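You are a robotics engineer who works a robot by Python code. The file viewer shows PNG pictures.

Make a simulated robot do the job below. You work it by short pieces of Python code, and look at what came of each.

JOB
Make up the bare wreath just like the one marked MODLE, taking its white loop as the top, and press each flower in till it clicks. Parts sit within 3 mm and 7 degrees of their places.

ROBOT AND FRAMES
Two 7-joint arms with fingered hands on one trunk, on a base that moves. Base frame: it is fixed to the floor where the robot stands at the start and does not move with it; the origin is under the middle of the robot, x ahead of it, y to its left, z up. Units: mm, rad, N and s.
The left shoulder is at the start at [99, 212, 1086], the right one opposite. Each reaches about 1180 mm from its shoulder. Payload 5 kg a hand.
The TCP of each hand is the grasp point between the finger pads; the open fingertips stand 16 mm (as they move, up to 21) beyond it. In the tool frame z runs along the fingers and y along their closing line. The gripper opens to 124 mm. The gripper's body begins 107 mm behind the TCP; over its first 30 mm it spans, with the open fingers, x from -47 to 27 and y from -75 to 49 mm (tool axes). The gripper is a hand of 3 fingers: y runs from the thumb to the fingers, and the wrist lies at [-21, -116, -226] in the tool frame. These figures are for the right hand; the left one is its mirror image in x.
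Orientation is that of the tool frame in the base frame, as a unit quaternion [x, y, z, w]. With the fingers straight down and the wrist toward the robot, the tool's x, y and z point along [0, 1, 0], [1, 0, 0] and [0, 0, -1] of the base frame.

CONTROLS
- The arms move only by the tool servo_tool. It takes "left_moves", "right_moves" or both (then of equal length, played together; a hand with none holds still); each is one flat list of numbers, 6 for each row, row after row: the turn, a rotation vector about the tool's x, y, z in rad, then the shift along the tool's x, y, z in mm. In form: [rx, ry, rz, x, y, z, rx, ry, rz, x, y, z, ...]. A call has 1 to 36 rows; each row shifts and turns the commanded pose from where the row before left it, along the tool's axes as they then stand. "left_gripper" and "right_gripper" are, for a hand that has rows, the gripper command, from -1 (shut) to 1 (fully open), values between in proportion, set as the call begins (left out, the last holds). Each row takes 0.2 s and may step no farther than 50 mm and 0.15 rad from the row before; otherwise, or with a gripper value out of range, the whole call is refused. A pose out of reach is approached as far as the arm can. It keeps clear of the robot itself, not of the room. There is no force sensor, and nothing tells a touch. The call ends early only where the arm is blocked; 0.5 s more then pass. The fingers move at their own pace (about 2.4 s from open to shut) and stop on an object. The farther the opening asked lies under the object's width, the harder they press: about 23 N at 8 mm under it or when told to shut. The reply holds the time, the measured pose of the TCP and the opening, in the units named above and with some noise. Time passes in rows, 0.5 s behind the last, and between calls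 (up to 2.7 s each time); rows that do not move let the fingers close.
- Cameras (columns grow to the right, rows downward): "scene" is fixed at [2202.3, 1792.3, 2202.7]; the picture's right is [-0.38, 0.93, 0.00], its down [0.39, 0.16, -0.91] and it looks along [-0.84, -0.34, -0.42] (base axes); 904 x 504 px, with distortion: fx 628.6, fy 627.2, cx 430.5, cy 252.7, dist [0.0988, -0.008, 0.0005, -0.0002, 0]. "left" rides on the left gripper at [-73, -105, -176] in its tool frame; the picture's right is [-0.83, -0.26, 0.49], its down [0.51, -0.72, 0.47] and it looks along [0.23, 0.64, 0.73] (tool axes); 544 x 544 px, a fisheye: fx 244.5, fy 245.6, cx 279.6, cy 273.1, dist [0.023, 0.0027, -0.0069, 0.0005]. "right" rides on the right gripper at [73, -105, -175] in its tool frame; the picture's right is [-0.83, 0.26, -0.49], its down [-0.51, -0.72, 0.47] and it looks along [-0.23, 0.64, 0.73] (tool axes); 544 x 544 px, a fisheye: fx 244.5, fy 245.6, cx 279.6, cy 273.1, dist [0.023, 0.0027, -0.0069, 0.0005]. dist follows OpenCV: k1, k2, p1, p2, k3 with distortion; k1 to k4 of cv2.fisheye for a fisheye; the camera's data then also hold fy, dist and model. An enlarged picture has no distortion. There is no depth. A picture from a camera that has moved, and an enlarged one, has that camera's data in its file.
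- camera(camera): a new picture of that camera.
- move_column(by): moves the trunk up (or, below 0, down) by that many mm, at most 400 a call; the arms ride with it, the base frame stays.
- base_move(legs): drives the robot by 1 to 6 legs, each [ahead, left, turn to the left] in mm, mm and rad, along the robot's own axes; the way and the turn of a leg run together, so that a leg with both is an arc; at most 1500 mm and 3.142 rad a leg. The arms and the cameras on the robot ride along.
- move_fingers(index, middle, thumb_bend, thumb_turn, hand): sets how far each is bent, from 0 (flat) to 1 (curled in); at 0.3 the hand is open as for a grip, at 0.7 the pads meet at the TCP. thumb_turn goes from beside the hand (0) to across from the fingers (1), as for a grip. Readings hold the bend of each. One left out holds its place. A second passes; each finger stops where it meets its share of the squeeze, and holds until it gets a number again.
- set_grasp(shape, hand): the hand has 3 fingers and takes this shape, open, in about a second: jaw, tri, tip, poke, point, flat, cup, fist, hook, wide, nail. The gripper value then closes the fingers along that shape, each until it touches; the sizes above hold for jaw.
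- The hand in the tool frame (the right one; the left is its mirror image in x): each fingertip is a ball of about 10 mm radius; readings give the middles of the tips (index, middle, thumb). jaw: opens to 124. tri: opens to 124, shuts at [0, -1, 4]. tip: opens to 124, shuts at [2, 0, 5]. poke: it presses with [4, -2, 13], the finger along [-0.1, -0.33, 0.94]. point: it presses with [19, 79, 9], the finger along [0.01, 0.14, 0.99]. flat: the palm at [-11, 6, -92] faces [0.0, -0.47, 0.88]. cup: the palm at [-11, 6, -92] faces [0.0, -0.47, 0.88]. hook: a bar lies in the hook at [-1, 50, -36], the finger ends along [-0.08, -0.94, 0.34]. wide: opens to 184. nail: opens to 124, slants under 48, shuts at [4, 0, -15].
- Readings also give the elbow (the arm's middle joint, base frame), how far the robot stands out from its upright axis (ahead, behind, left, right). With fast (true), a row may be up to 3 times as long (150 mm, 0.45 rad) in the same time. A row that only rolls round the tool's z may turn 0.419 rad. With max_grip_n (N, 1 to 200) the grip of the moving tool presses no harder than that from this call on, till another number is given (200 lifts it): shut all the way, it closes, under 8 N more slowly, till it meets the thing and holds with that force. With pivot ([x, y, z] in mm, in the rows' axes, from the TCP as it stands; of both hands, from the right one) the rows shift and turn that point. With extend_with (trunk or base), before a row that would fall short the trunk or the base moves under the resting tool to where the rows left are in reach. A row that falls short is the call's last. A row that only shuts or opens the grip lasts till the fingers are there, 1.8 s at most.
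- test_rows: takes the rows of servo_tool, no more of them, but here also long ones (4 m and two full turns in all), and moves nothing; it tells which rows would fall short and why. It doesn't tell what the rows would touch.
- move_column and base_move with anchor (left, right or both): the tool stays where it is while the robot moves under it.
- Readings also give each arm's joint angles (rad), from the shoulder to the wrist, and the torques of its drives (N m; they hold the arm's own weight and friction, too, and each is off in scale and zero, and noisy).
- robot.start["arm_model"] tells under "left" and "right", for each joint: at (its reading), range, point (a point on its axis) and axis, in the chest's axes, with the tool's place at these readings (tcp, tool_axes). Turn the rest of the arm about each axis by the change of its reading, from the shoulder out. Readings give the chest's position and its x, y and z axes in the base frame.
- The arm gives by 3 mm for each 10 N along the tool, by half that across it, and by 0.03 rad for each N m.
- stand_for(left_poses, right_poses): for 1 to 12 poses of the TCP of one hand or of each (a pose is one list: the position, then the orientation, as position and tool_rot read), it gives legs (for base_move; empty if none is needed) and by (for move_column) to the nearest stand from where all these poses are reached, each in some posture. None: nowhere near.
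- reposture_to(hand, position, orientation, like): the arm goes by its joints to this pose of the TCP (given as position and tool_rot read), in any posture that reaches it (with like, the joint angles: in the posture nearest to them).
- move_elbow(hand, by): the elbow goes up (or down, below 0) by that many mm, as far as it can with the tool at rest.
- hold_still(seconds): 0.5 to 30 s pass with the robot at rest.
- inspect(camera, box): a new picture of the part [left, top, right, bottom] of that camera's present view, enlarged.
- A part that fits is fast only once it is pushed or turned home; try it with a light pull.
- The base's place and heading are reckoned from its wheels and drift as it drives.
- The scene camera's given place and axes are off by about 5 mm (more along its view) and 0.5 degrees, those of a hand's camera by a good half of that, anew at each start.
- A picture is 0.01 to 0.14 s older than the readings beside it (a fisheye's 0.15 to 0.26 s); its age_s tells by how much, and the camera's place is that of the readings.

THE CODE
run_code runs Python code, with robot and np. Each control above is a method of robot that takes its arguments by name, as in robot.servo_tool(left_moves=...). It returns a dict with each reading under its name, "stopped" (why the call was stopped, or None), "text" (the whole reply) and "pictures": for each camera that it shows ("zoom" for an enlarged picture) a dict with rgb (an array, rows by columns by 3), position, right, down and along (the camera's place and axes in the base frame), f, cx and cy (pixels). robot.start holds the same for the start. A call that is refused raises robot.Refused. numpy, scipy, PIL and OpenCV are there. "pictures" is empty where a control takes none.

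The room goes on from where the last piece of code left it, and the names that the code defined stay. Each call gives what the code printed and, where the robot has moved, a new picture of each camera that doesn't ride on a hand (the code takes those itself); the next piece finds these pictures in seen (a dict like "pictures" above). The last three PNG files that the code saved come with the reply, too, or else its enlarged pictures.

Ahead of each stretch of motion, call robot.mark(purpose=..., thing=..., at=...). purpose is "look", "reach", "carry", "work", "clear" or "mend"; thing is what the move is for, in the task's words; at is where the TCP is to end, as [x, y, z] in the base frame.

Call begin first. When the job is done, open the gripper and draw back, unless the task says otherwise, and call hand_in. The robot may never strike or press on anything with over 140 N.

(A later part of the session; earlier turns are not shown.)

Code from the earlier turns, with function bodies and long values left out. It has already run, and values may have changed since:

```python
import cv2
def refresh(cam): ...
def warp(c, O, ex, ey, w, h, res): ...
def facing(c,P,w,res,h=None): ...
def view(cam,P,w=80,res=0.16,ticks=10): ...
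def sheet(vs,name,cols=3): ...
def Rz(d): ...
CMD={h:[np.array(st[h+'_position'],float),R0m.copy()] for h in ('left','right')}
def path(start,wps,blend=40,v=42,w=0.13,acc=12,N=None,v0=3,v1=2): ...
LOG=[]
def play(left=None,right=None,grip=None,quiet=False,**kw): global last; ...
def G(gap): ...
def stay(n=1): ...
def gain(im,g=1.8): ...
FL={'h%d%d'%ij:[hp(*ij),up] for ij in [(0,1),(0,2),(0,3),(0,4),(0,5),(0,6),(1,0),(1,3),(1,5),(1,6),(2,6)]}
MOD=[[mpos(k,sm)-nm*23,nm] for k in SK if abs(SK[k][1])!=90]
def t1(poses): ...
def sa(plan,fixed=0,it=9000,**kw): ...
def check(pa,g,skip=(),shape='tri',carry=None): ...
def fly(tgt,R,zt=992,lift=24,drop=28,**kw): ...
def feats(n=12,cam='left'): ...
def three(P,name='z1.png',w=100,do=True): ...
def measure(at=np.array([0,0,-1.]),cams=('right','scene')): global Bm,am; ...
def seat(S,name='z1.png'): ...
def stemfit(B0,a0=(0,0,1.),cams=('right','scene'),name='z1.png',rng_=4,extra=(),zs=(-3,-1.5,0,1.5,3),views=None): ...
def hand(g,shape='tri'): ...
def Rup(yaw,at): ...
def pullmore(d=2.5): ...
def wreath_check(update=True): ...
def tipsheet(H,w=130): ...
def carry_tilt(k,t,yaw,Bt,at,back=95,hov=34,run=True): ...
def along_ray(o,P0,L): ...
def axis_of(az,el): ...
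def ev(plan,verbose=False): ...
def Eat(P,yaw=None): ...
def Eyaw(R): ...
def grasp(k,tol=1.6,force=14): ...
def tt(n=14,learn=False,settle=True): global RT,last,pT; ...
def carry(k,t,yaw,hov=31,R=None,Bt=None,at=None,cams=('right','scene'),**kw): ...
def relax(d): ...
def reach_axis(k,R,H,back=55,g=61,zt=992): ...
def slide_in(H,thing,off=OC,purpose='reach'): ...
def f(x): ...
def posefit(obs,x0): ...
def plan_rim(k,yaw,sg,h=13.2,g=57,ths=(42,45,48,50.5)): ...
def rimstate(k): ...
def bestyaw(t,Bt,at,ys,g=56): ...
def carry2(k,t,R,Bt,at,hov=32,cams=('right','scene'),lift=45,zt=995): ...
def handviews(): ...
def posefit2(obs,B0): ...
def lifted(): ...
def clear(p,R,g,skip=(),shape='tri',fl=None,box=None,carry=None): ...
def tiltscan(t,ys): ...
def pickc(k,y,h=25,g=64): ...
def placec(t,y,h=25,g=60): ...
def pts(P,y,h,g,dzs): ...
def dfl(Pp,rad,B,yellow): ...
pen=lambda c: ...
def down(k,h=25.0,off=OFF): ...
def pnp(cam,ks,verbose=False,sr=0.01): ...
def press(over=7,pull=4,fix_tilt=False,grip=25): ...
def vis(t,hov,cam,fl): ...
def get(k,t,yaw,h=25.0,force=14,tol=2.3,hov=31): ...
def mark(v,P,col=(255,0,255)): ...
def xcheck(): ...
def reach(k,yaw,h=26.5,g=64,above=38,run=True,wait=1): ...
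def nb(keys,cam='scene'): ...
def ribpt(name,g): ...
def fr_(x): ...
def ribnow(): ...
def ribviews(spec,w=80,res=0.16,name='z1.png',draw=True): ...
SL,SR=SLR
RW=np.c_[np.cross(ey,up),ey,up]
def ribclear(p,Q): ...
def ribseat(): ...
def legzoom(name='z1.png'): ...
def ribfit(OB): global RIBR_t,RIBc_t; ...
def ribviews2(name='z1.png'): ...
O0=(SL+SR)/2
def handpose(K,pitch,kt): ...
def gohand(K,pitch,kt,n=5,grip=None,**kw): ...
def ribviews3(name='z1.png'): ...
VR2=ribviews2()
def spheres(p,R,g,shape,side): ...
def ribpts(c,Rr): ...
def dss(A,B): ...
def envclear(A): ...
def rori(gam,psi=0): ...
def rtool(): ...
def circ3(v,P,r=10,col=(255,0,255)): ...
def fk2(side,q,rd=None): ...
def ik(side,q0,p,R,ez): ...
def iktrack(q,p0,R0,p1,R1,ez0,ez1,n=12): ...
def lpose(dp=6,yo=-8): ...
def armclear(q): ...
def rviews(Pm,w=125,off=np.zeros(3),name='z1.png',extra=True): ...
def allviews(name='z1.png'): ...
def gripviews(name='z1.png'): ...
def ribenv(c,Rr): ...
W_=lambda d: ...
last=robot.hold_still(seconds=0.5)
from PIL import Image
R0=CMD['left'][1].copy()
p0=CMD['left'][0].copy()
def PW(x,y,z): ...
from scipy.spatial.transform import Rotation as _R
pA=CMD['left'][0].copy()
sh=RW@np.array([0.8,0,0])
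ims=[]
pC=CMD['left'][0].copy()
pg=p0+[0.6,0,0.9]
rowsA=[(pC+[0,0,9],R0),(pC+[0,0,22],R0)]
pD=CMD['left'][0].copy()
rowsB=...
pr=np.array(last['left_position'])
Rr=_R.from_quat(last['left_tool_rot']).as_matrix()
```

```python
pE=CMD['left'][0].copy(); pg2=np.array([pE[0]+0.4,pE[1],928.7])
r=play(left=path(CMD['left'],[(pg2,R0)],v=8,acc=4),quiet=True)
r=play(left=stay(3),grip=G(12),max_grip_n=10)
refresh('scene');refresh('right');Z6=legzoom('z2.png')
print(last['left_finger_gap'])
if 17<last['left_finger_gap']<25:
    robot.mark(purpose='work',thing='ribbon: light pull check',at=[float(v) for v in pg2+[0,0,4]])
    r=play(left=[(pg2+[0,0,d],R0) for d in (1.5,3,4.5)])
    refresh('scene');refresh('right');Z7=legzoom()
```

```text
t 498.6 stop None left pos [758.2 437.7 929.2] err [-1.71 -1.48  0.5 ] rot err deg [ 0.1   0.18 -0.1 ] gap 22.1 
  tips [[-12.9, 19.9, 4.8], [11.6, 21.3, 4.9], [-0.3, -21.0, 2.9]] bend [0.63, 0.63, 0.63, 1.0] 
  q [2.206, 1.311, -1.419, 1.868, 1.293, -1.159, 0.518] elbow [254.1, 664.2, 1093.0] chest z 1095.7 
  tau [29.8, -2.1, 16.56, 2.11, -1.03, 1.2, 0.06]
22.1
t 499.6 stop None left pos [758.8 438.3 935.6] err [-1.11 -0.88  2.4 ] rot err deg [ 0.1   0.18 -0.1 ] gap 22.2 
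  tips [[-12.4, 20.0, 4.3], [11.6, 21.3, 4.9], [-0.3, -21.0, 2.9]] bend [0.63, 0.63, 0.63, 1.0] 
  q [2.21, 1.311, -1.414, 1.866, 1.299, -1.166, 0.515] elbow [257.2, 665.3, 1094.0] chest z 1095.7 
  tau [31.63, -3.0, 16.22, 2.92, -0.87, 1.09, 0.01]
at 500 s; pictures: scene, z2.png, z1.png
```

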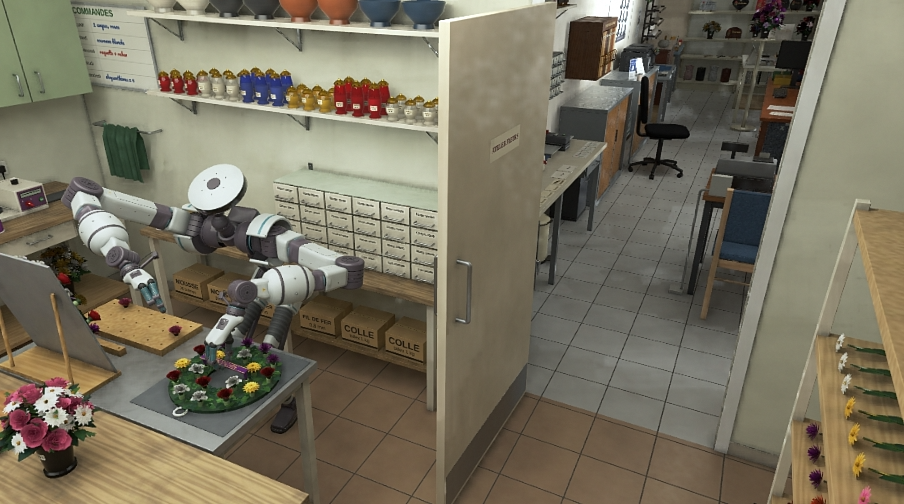

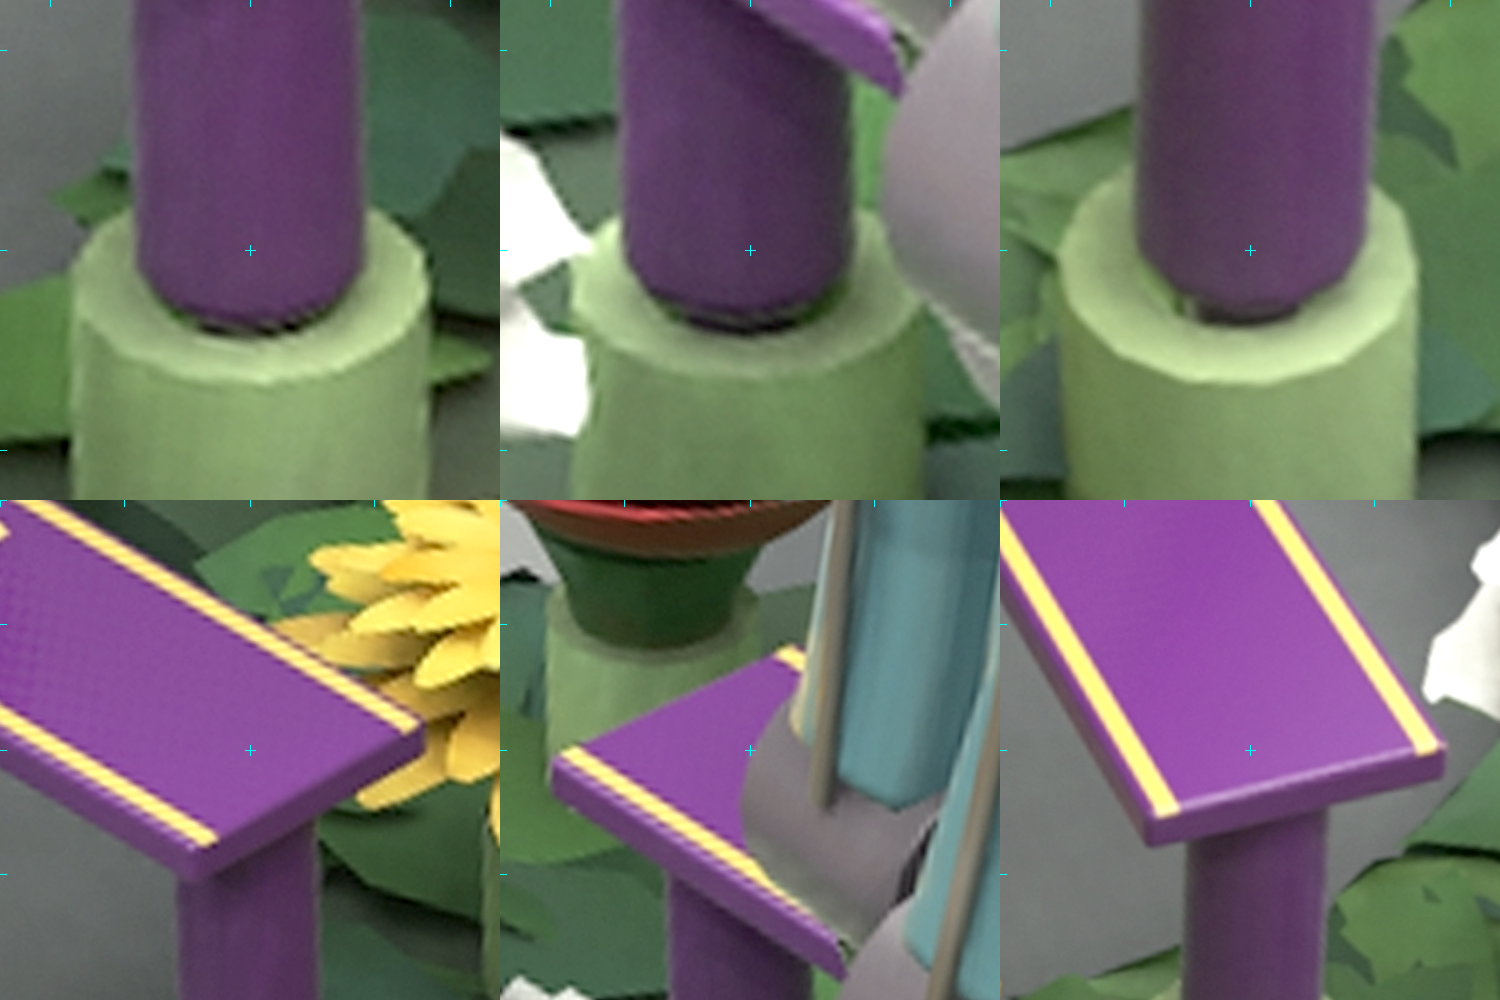

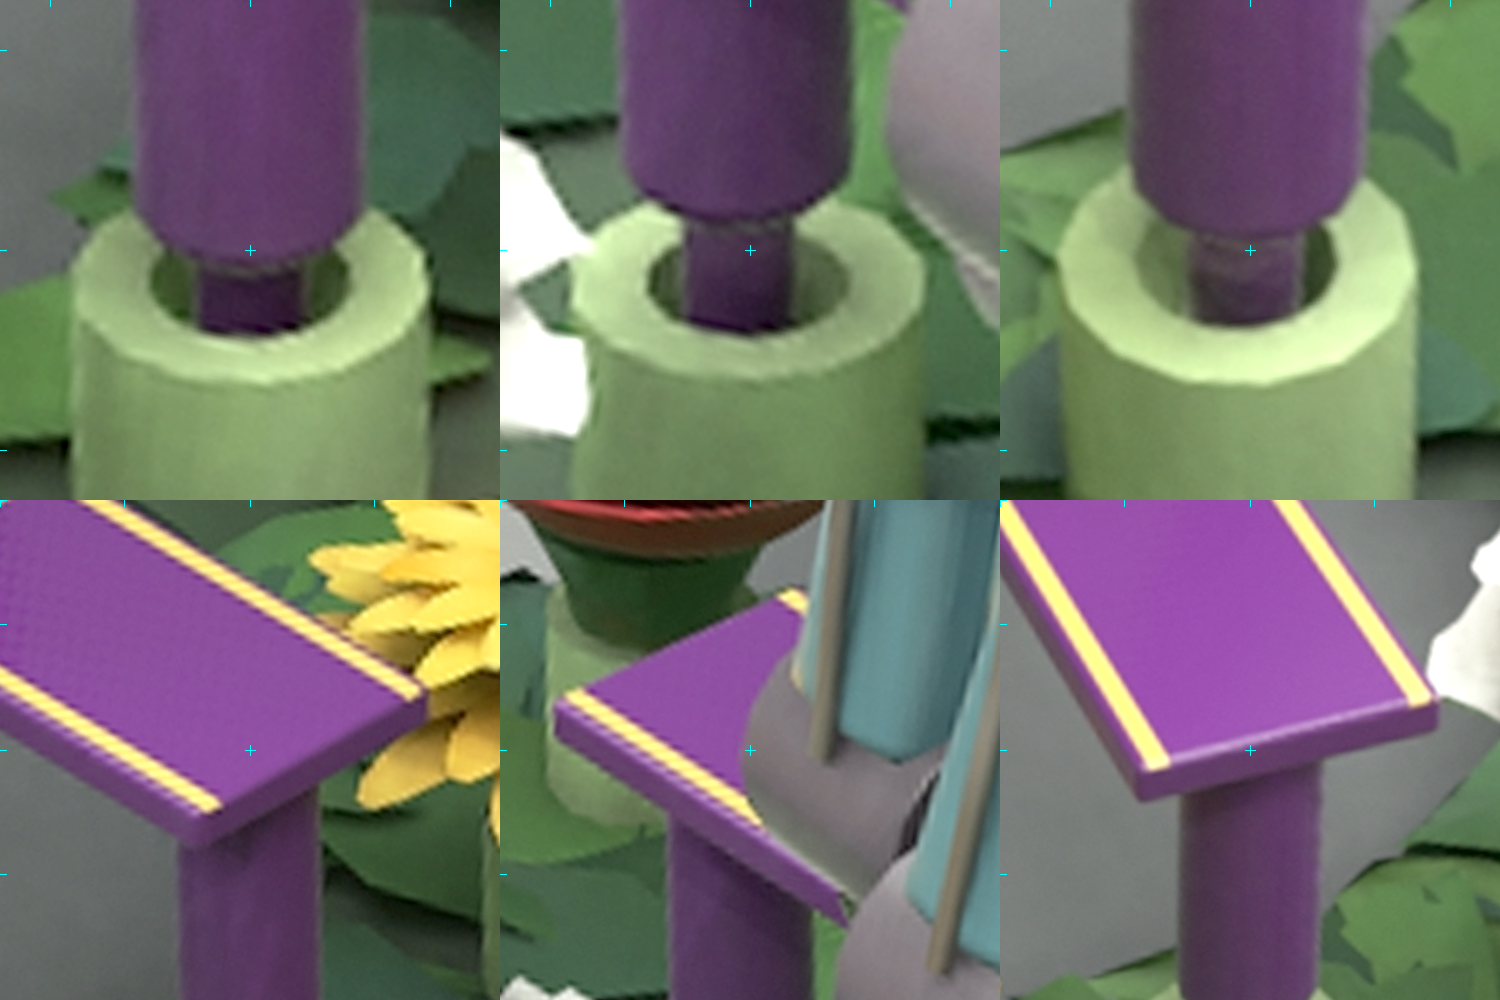

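```python
for i,l in enumerate(LOG[:34]):
    print(i,l.get('time_s'),np.round(l['left_position'],1),l['left_finger_gap'],np.round(l['left_joint torques'],1)[[0,2]])
ims=[]
for k in ['V1','V2','V3','V4','V5','A1','A2','A3','VA','VB','VV','VY']:
    for v in globals()[k]:
        im=v['im'] if isinstance(v,dict) else v
        im=cv2.resize(im,(300,300)); cv2.putText(im,k,(5,20),0,0.7,(0,255,255),2); ims.append(im)
print(len(ims)); sheet(ims[:42],'z1.png',6)
```

```text
0 4.2 [616.3  35.6 977. ] 64.5 [38.1 13.4]
1 7.8 [618.1  38.  912.6] 64.6 [35.7 15.1]
2 9.2 [618.1  38.1 912.7] 42.5 [36.  14.7]
3 13.2 [851.3 434.9 943.1] 41.3 [40.2 16.2]
4 14.9 [847.1 435.5 916.5] 41.3 [35.7 14.3]
5 15.5 [846.9 435.8 916. ] 40.5 [32.6 11.3]
6 16.1 [847.  435.7 916.7] 39.8 [42.1 17.4]
7 20.9 [589.8 205.7 903.6] 64.5 [21.1 10.6]
8 22.6 [588.5 206.6 960.4] 63.1 [26.5 13.7]
9 25.3 [800.  106.3 939.7] 65.8 [42.6 18. ]
10 26.7 [799.6 109.5 903.7] 65.8 [42.4 15.6]
11 28.3 [799.6 109.6 903.3] 44.1 [43.5 18.5]
12 32.4 [649.9 563.5 948.5] 43.2 [20.2 16.6]
13 34.7 [649.8 565.7 918. ] 41.5 [21.7 18.8]
14 40.7 [756.8   8.4 961.3] 59.8 [48.1 14.8]
15 62.3 [747.3  10.6 892.6] 58.4 [48.  13.6]
16 63.9 [747.3  10.3 892.7] 44.1 [48.1 13.6]
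17 68.5 [799.1 524.2 954.6] 44.1 [22.8 17.3]
18 71.2 [802.8 522.3 917.8] 41.6 [22.7 17.9]
19 71.8 [803.6 521.6 918.1] 41.3 [28.4 21.1]
20 77.2 [624.  194.9 925.7] 59.8 [30.4 16.3]
21 78.7 [625.5 194.7 875.8] 60.3 [28.5 16.3]
22 79.5 [625.1 194.6 875.9] 46.4 [30.6 14.7]
23 84.2 [683.2  20.5 926.3] 44.6 [39.4 13.1]
24 85.1 [683.3  18.7 916.1] 44.6 [37.  11.8]
25 86.5 [683.9  19.3 915.2] 58.9 [40. 14.]
26 90.4 [690.5  28.6 913.1] 59.5 [39.9 17.5]
27 92.0 [689.5  28.6 913.7] 43.8 [40.8 16.8]
28 96.2 [793.1 356.9 952.6] 43.0 [32.8 16.6]
29 98.7 [791.8 354.  923. ] 41.8 [33.8 18.6]
30 99.2 [793.1 355.4 923.5] 41.5 [36.5 18.5]
31 105.0 [ 778.2 -191.2  939.4] 66.5 [46.6 17.6]
32 106.9 [ 818.1 -199.5  896.6] 66.5 [48.8 18.3]
33 107.5 [ 815.2 -198.1  897.9] 66.5 [47.7 18.1]
42
at 500 s; pictures: none, as the robot has not moved
```

View /tmp

```text
4.0K	/tmp
```

```python
ii=[np.ascontiguousarray(x) for x in ims]
Image.fromarray(np.vstack([np.hstack(ii[k:k+6]) for k in range(0,24,6)])).save('z3.png')
```

```text
at 500 s; pictures: z3.png
```

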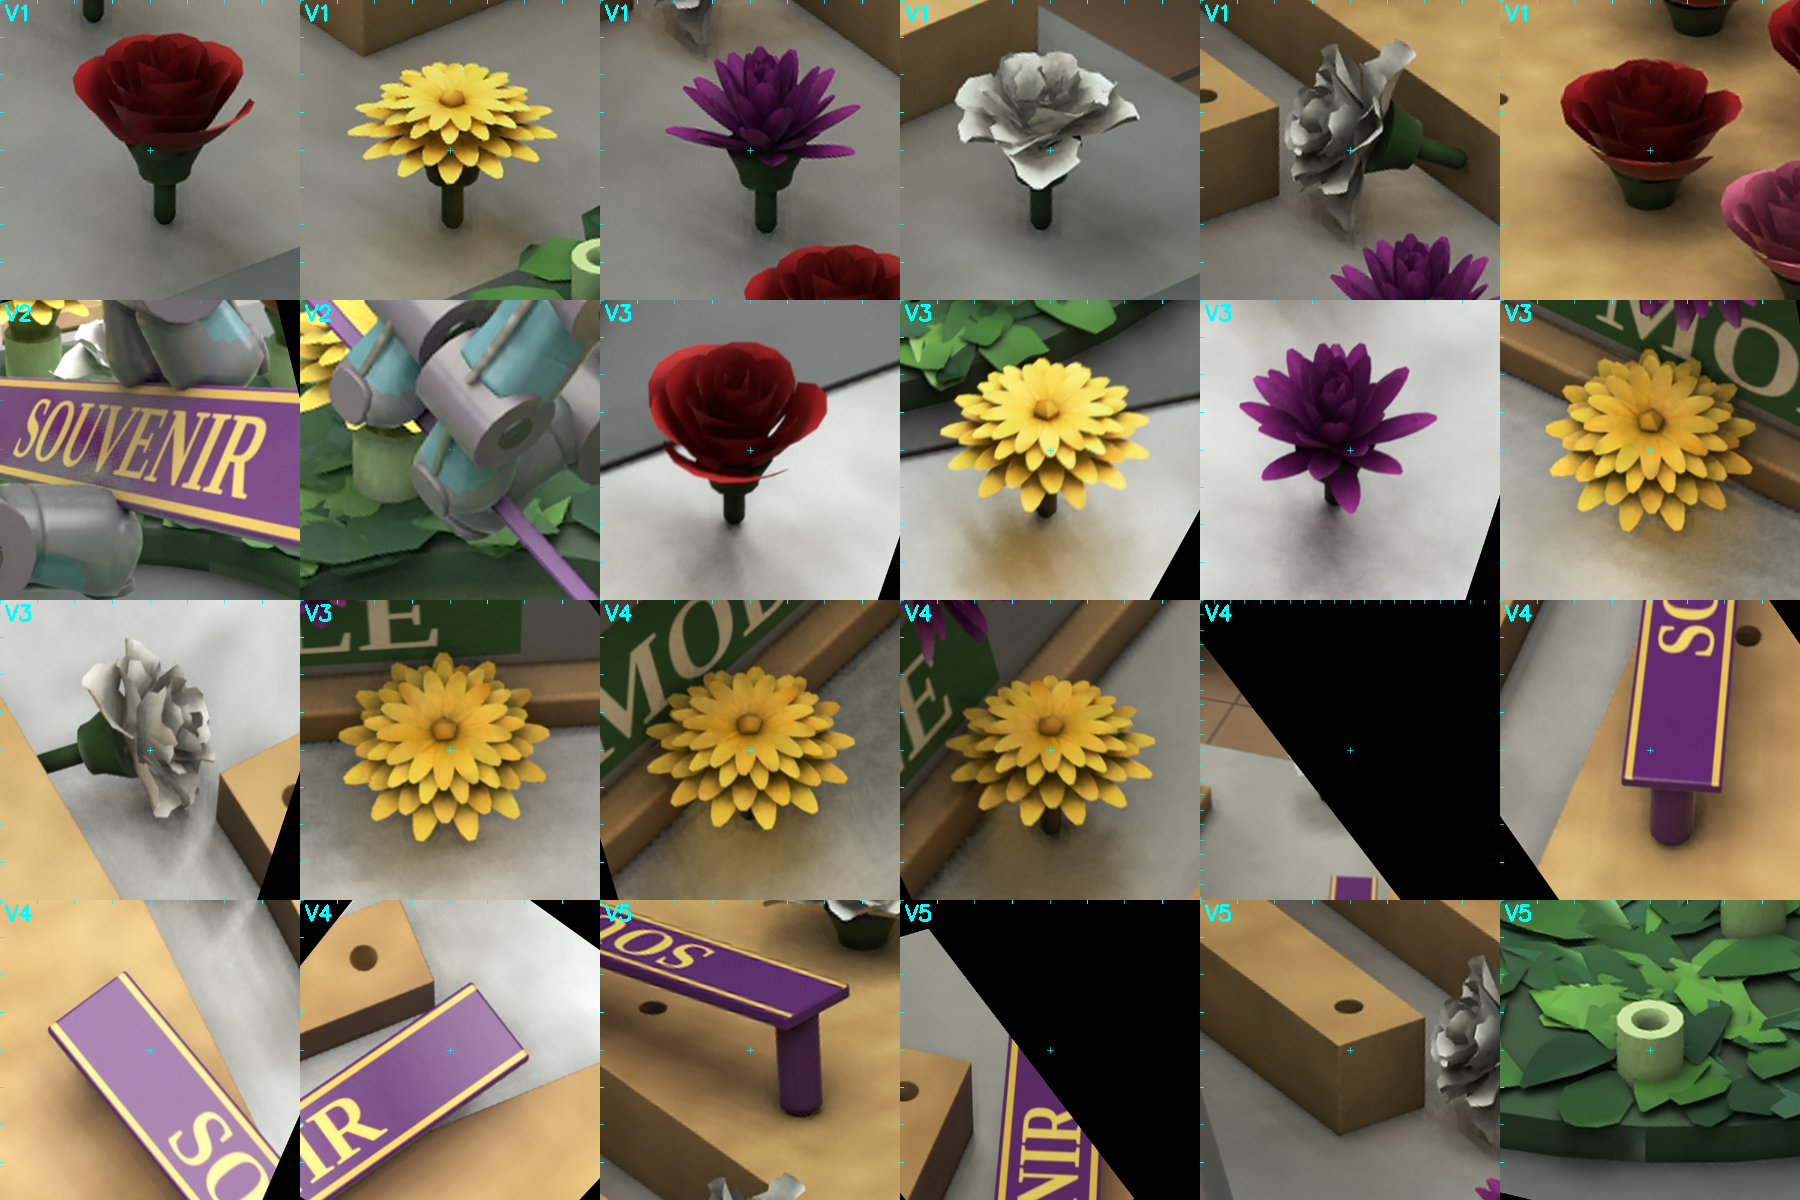

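```python
pF=CMD['left'][0].copy()
robot.mark(purpose='work',thing='ribbon: seat it again',at=[float(pF[0]),float(pF[1]),928.5])
r=play(left=[(np.r_[pF[:2],z],R0) for z in (931,929,927.6,926.8)])
refresh('scene');refresh('right');Z8=legzoom()
```

```text
t 500.8 stop None left pos [758.4 437.5 928.5] err [-1.51 -1.68  1.7 ] rot err deg [ 0.1   0.18 -0.1 ] gap 22.1 
  tips [[-12.4, 20.0, 4.3], [11.6, 21.3, 4.9], [-0.3, -21.0, 2.9]] bend [0.64, 0.63, 0.63, 1.0] 
  q [2.243, 1.312, -1.463, 1.868, 1.299, -1.147, 0.52] elbow [254.9, 665.0, 1094.4] chest z 1095.2 
  tau [29.0, -2.12, 17.87, 2.57, -0.73, 1.01, 0.08]
at 501 s; pictures: scene, z1.png
```

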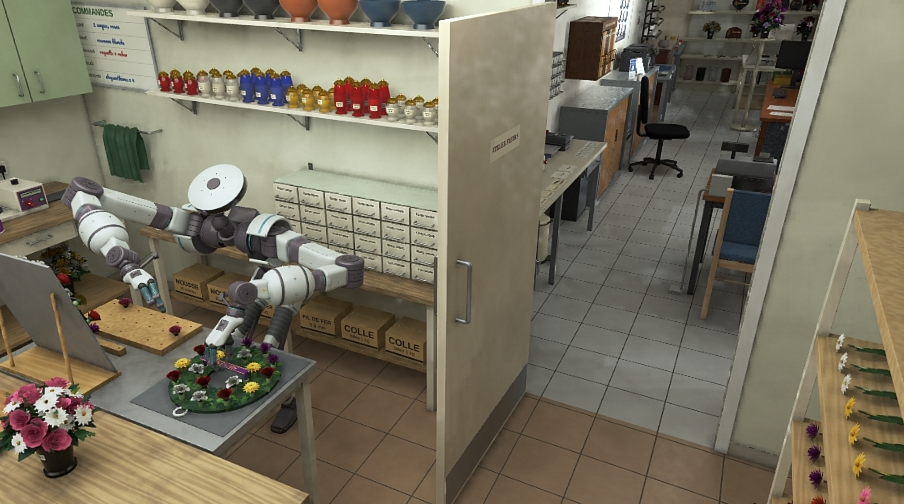

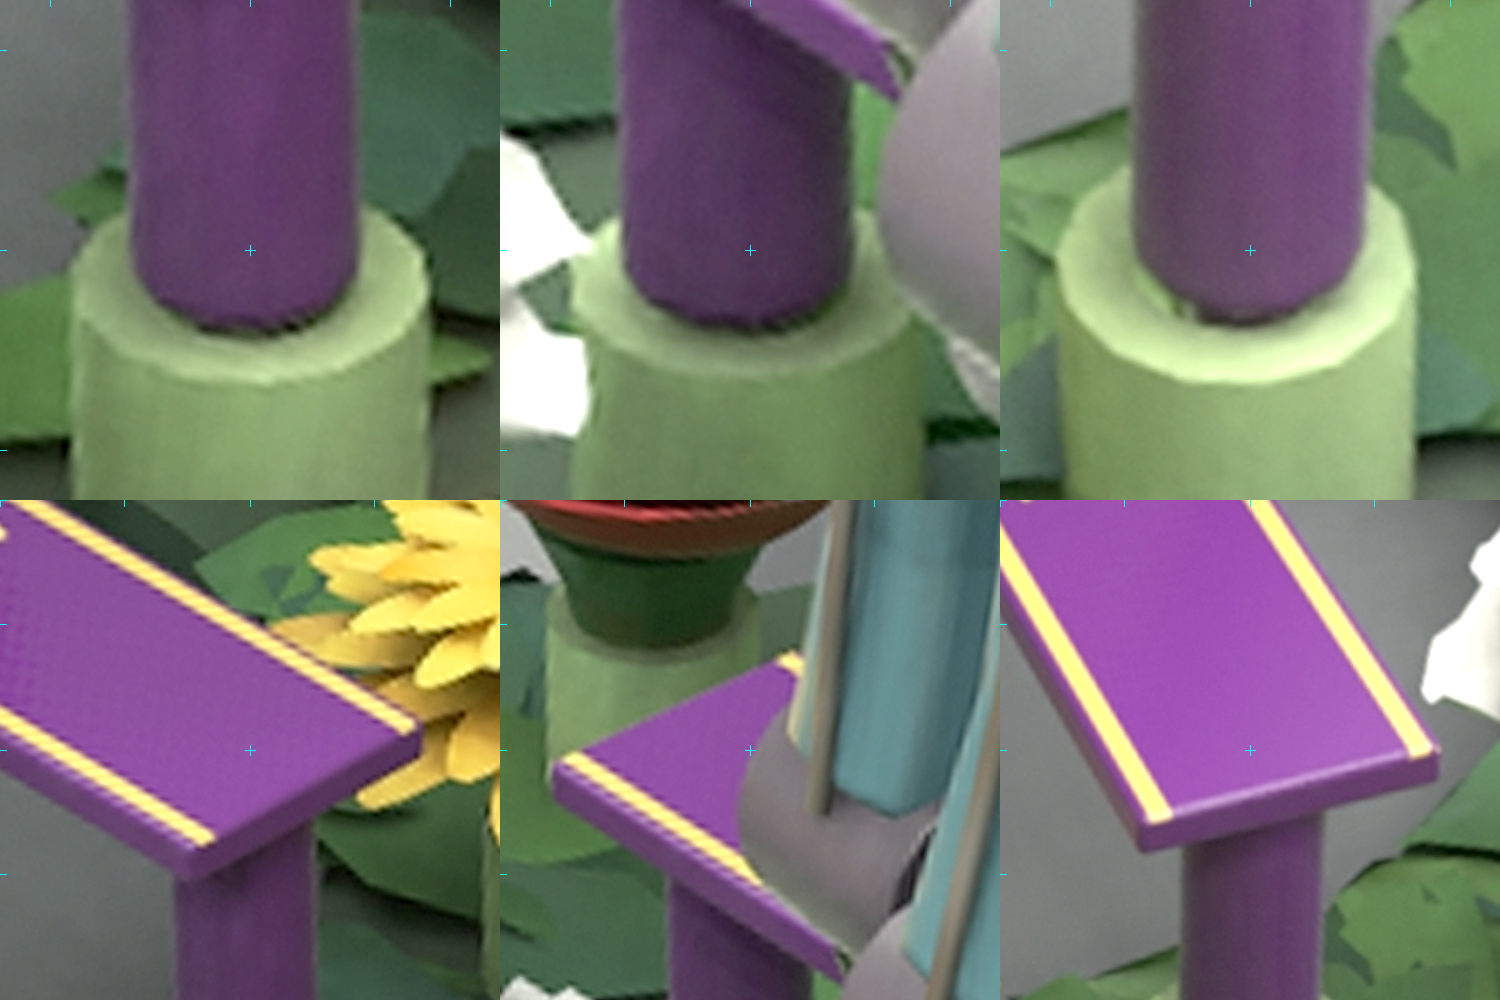

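```python
pG=CMD['left'][0].copy()
pm=PW(-4.0,-1,950)-np.array([-0.4,-1.0,1.2])
robot.mark(purpose='reach',thing='ribbon (top, middle)',at=[float(v) for v in pm])
r=play(left=stay(3)+[(pG+[0,0,d],R0) for d in (5,13,21)],grip=G(36),quiet=True)
print(last['left_position'],last['left_finger_gap'])
pH=CMD['left'][0].copy()
assert last['left_position'][2]>945
r=play(left=[(pH+(pm-pH)*f*np.array([1,1,0])+[0,0,z-pH[2]],R0) for f,z in ((0.3,951),(0.7,952),(1,951),(1,949))],grip=-1,max_grip_n=200)
refresh('scene');refresh('right');refresh('left')
P_=PW(0,0,932)
ims=[gain(view(cm,P_,80,0.16)['im'],1.4) for cm in('scene','right','left')]
ims+=[gain(view(cm,S_+[0,0,2],25,0.05)['im'],1.6) for cm,S_ in(('scene',SL),('scene',SR),('right',SR))]
sheet(ims,'z1.png',3)
pr=np.array(last['left_position']);Rr=_R.from_quat(last['left_tool_rot']).as_matrix()
for t in last['left_fingertips']:
    w=pr+[0.8,0.6,-1.2]+Rr@np.array(t); print((RW.T@(w-O0))[:2].round(1),w[2].round(1))
```

```text
[758.3, 437.9, 949.9] 36.0
t 504.6 stop None left pos [756.2 440.7 950.1] err [ 0.05 -2.48  1.1 ] rot err deg [0.02 0.26 0.06] gap 6.7 
  tips [[-11.9, 13.7, 5.6], [11.3, 9.4, 4.6], [0.3, -14.9, 3.5]] bend [0.68, 0.7, 0.67, 1.0] 
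  q [2.257, 1.314, -1.433, 1.862, 1.323, -1.185, 0.503] elbow [253.5, 666.0, 1095.9] chest z 1095.2 
  tau [31.88, -4.0, 18.68, 1.22, -0.8, 1.25, 0.05]
[ 11.2 -13.2] 943.0
[6.5 9.8] 944.5
[-17.6  -1.7] 945.5
at 505 s; pictures: scene, z1.png
```

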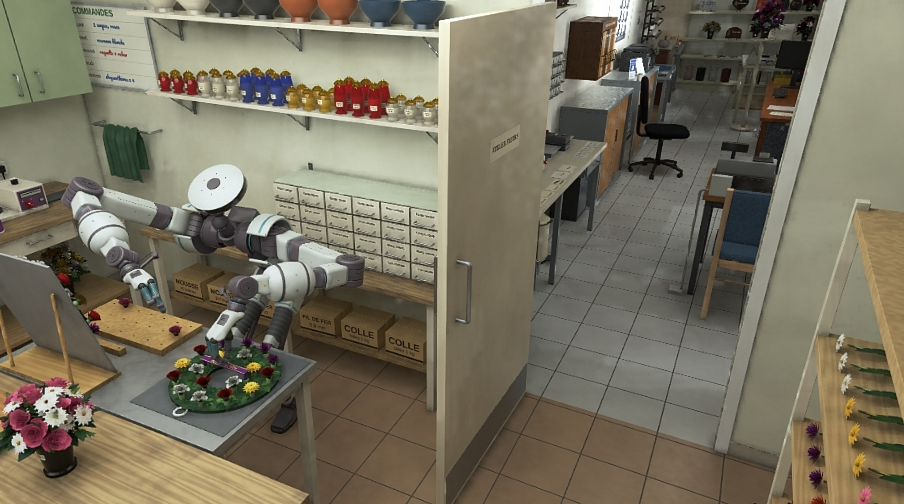

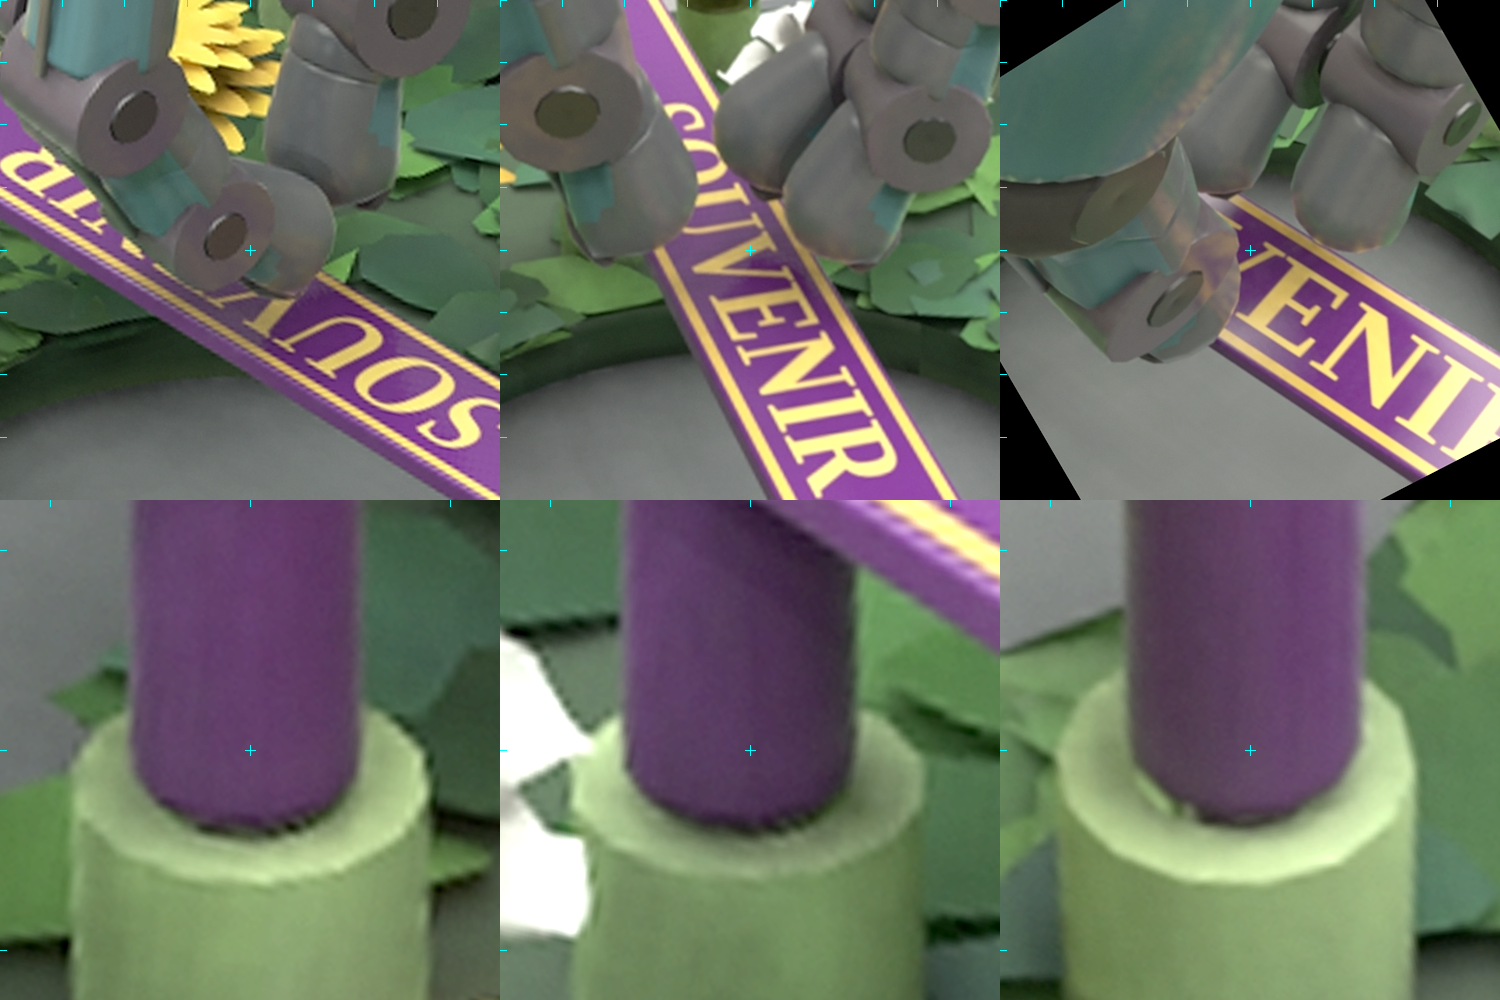

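```python
last=robot.hold_still(seconds=0.5); print(last['left_finger_gap'],last['left_fingertips'])
assert last['left_finger_gap']<1.5
pA=CMD['left'][0].copy(); sh=RW@np.array([-1.0,0,0])
robot.mark(purpose='work',thing='ribbon: press both legs home',at=[float(v) for v in PW(-4,-1,939)])
r=play(left=[(pA+sh+[0,0,-d],R0) for d in (4,8,12,15.5,19,22,24,25)])
refresh('scene');refresh('right');refresh('left')
P_=PW(0,0,925)
ims=[gain(view(cm,P_,80,0.16)['im'],1.4) for cm in('scene','right','left')]
ims+=[gain(view(cm,S_+[0,0,2],25,0.05)['im'],1.6) for cm,S_ in(('scene',SL),('scene',SR),('right',SR))]
sheet(ims,'z1.png',3)
```

```text
0.1 [[-12.4, 5.7, 4.6], [12.4, 5.7, 4.9], [0.1, -9.0, 2.9]]
t 507.4 stop None left pos [756.4 441.  941.4] err [ 1.24 -2.28 17.4 ] rot err deg [-0.43 -0.94  0.05] gap 0.1 
  tips [[-10.7, 3.1, 3.7], [13.6, 3.3, 4.1], [0.2, -7.7, 3.2]] bend [0.71, 0.71, 0.71, 1.0] 
  q [2.229, 1.325, -1.429, 1.873, 1.302, -1.147, 0.515] elbow [249.5, 667.3, 1090.4] chest z 1095.1 
  tau [10.6, -3.9, 0.8, 3.99, 0.77, -2.4, -0.29]
at 507 s; pictures: scene, z1.png
```

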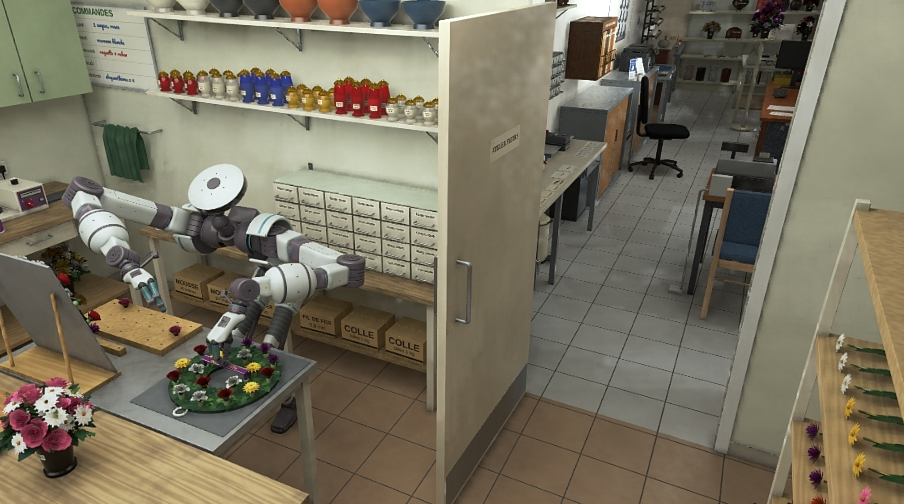

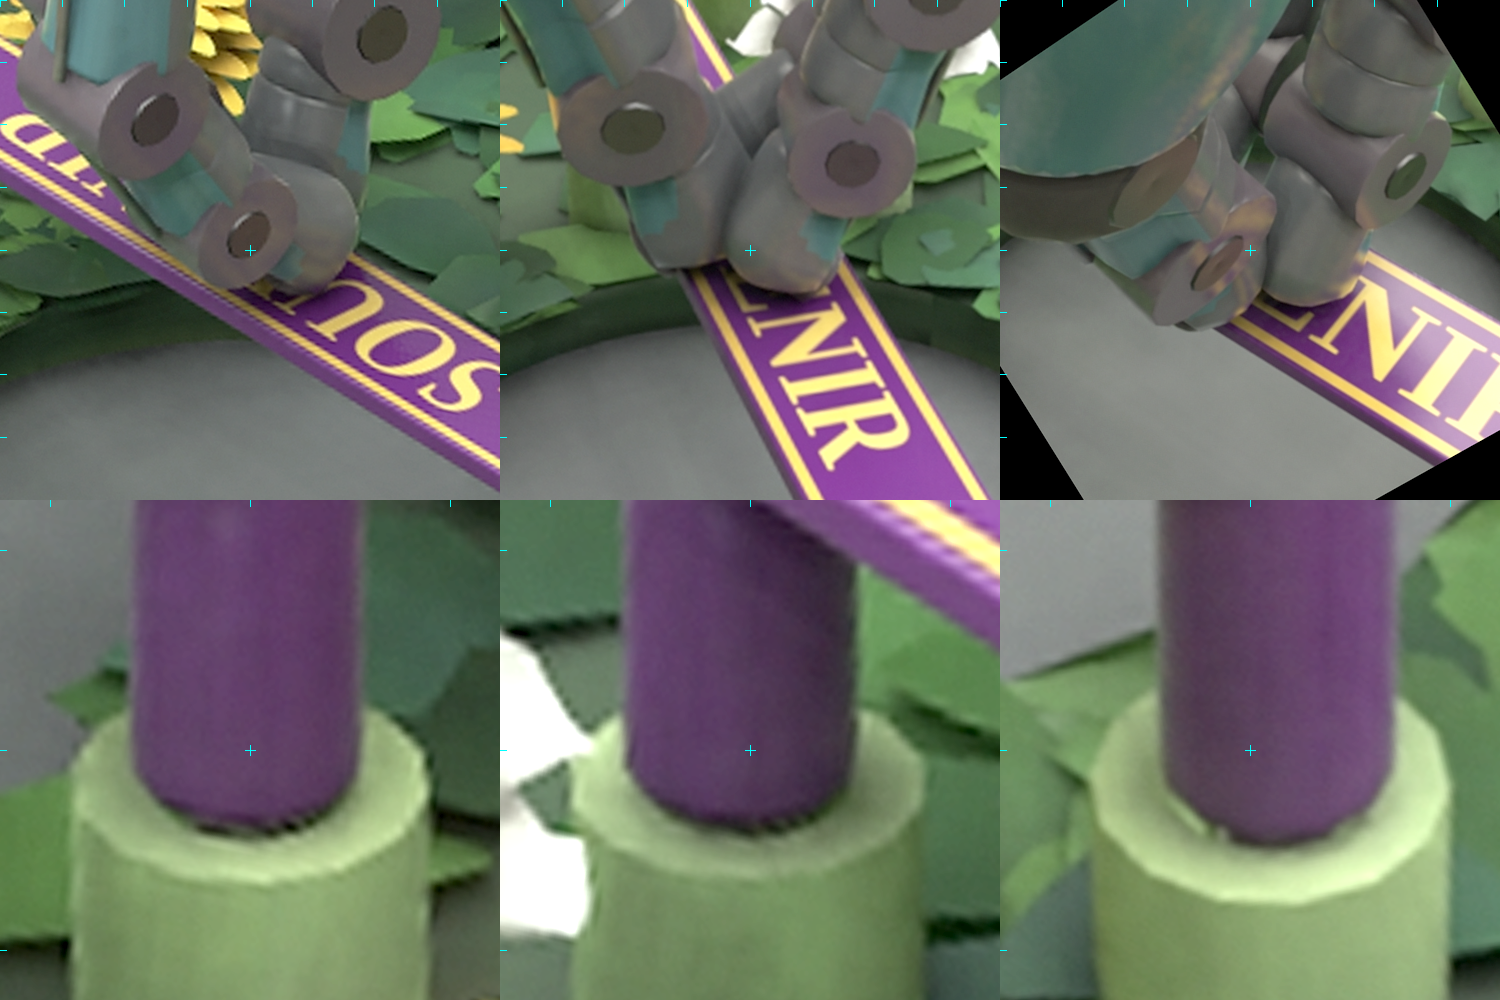

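```python
pC=CMD['left'][0].copy()
pe=np.array([640.,470.,1090.])
rowsA=[(pC+[0,0,d],R0) for d in (8,20,38)]
st=[rowsA[-1][0],R0]
rowsB=path(st,[(st[0]+[-5,0,60],R0),(pe,R0)],blend=40,v=40,acc=12,v0=14)
print(t1(rowsA+rowsB),len(rowsB),min(envclear(spheres(p,R,min(124,20*(i+1)),'tri','left')) for i,(p,R) in enumerate(rowsB)))
robot.mark(purpose='clear',thing='wreath',at=pe.tolist())
r=play(left=rowsA,quiet=True)
r=play(left=rowsB,right=[tuple(CMD['right'])]*len(rowsB),grip=1,right_gripper=1.0)
print(r['text'][:1400])
refresh('scene');refresh('right');refresh('left')
ims=[gain(view(cm,O0+[0,0,15],460,0.62)['im'],1.25) for cm in('left','scene')]
sheet(ims,'z2.png',2); ribseat()
```

```text
every row is in reach 8 (57.8, 'i180')
t 510.5 stop None left pos [ 640.7  467.5 1092.1] err [ 0.7 -2.5  2.1] rot err deg [0.01 0.1  0.06] gap 118.1 
  tips [[-10.7, 68.8, 4.9], [12.1, 72.0, 5.0], [0.7, -71.4, 2.1]] bend [0.31, 0.3, 0.33, 0.97] 
  q [2.428, 1.459, -1.279, 1.988, 1.506, -1.461, 0.447] elbow [184.4, 686.1, 1116.0] chest z 1098.3 
  tau [22.46, -10.38, 15.23, 0.1, -0.74, 1.11, 0.12]
time_s: 510.5
left_position: [640.7, 467.5, 1092.1]
left_tool_rot: [0.734, 0.679, 0.007, -0.008]
left_finger_gap: 118.1
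left_shape: tri
left_bend: [0.31, 0.3, 0.33, 0.97]
left_fingertips: [[-10.7, 68.8, 4.9], [12.1, 72.0, 5.0], [0.7, -71.4, 2.1]]
left_joint angles: [2.428, 1.459, -1.279, 1.988, 1.506, -1.461, 0.447]
left_joint torques: [22.46, -10.38, 15.23, 0.1, -0.74, 1.11, 0.12]
left_elbow: [184.4, 686.1, 1116.0]
right_position: [738.5, 190.1, 1084.3]
right_tool_rot: [0.316, 0.901, 0.29, -0.06]
right_finger_gap: 116.7
right_shape: tip
right_bend: [0.3, 0.93, 0.35, 0.98]
right_fingertips: [[0.4, 71.1, 4.1], [-13.2, -3.5, -57.4], [0.1, -72.0, 2.1]]
right_joint angles: [2.838, 0.456, -2.107, 1.845, -1.833, 0.066, -2.032]
right_joint torques: [39.31, 0.76, 16.07, -8.33, -0.25, -1.22, 0.09]
right_elbow: [466.8, -393.7, 1335.4]
left joints allow a turn about the tool's z of: [1.92, -1.047]
right joints allow a turn about the tool's z of: [6.283, -2.443]
trunk travel left (down, up): [-275.0, 289.0]
robot x, y, heading: [3.7, 3.7, -0.001]
stands out: [799.0, 297.0, 764.0, 482.0]
chest position: [82.6, -0.3, 1098.3]
chest axes: [[0.8072, 0.0, -0.5903], [0.0, 1.0, 0.0], [0.5903, 0.0, 0.8072]]
at 517 s; pictures: scene, z2.png, z1.png
```

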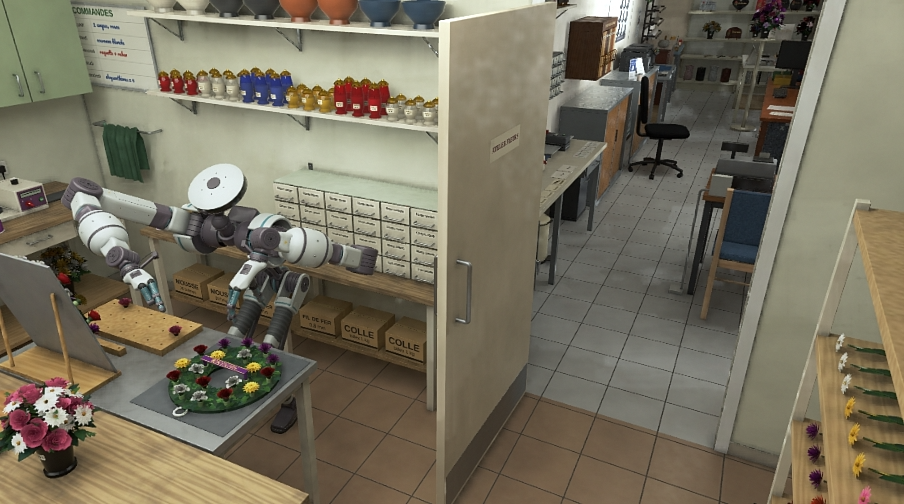

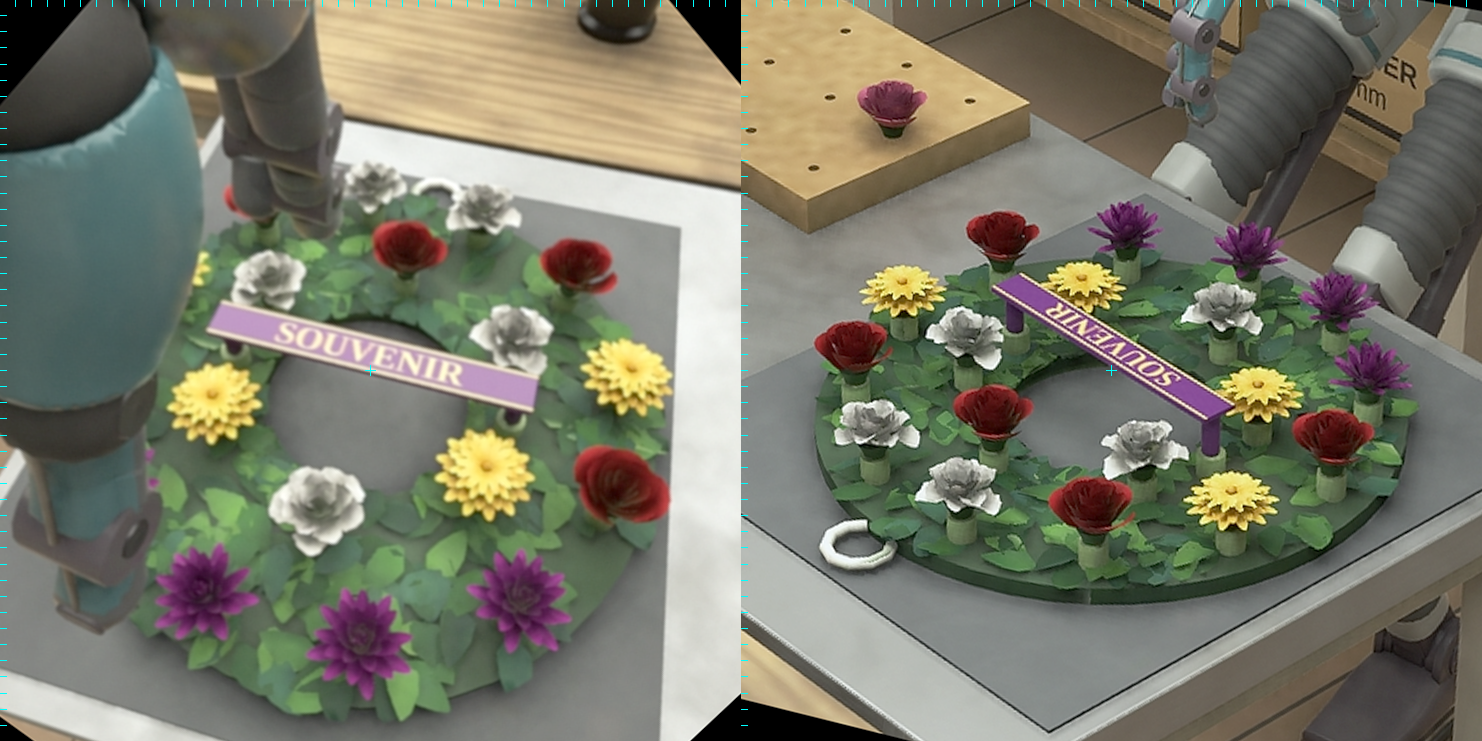

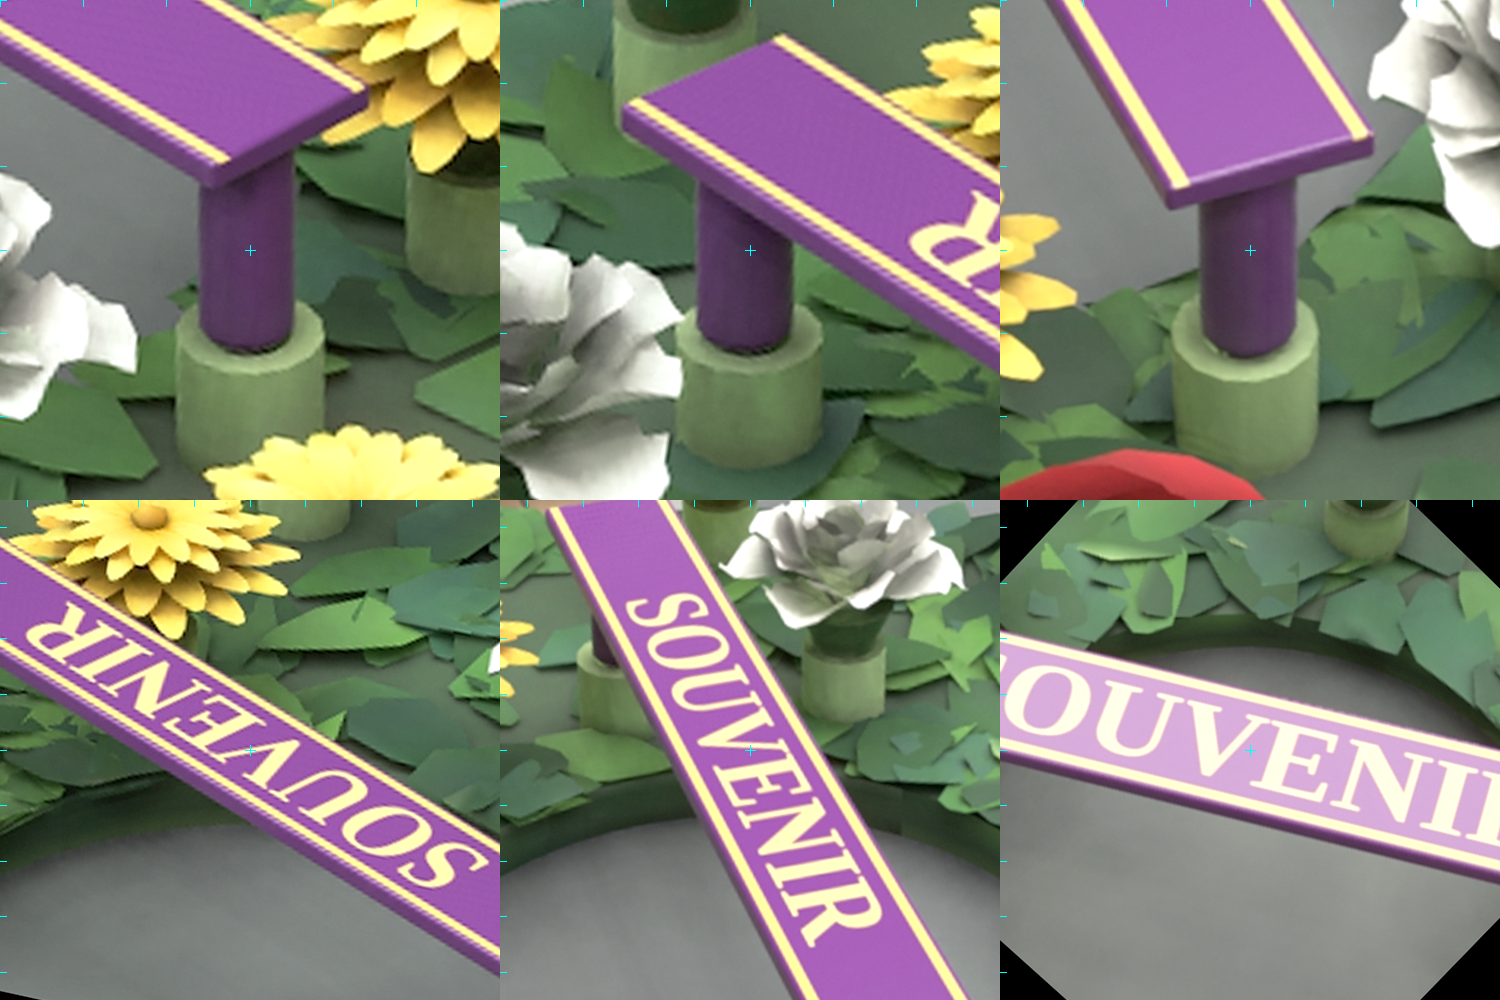

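```python
ks=[k for k in FL if k[0] in 'io']
print(ks,[k for k in FL if k not in ks])
ims=[]
for k in ks:
    S_=np.array(FL[k][0])
    im=gain(view('scene',S_+[0,0,6],56,0.2)['im'],1.5).copy(); cv2.putText(im,k,(5,22),0,0.7,(0,255,255),2); ims.append(im)
sheet(ims,'z1.png',6)
Bm_=np.array([b for b,a in MOD]).mean(0); n_=np.array(MOD[0][1]); ex=np.cross([0,0,1.],n_); ex/=np.linalg.norm(ex); ey=np.cross(ex,n_)
if ex[1]>0: ex=-ex
if ey[2]>0: ey=-ey
out=[]
for nm,c in robot.start['pictures'].items():
    if nm!='scene':
        try: out.append(gain(warp(c,Bm_+n_*20,ex,ey,520,520,0.8),1.3))
        except Exception as e: print(nm,e)
for k in ['Z','Z2','Z3','L0','L1','R1','ML']:
    v=globals()[k]; print(k,type(v), list(v.keys())[:10] if isinstance(v,dict) else '')
sheet(out,'z2.png',2)
sheet([gain(view('scene',np.array([740,60,880.]),620,0.7)['im'],1.3)],'z3.png',1)
```

```text
['i0', 'o-135', 'i-60', 'i60', 'o45', 'i-120', 'o75', 'i120', 'o-165', 'i180', 'o165', 'o105', 'o135', 'o-45', 'o-15', 'o-105', 'o15', 'o-75'] ['h05', 'h10']
Z <class 'dict'> ['position', 'right', 'down', 'along', 'f', 'cx', 'cy', 'age_s', 'rgb']
Z2 <class 'dict'> ['position', 'right', 'down', 'along', 'f', 'cx', 'cy', 'age_s', 'rgb']
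Z3 <class 'dict'> ['position', 'right', 'down', 'along', 'f', 'cx', 'cy', 'age_s', 'rgb']
L0 <class 'dict'> ['position', 'right', 'down', 'along', 'f', 'cx', 'cy', 'fy', 'dist', 'model']
L1 <class 'dict'> ['position', 'right', 'down', 'along', 'f', 'cx', 'cy', 'fy', 'dist', 'model']
R1 <class 'numpy.ndarray'> 
ML <class 'numpy.ndarray'>
at 529 s; pictures: z1.png, z2.png, z3.png
```

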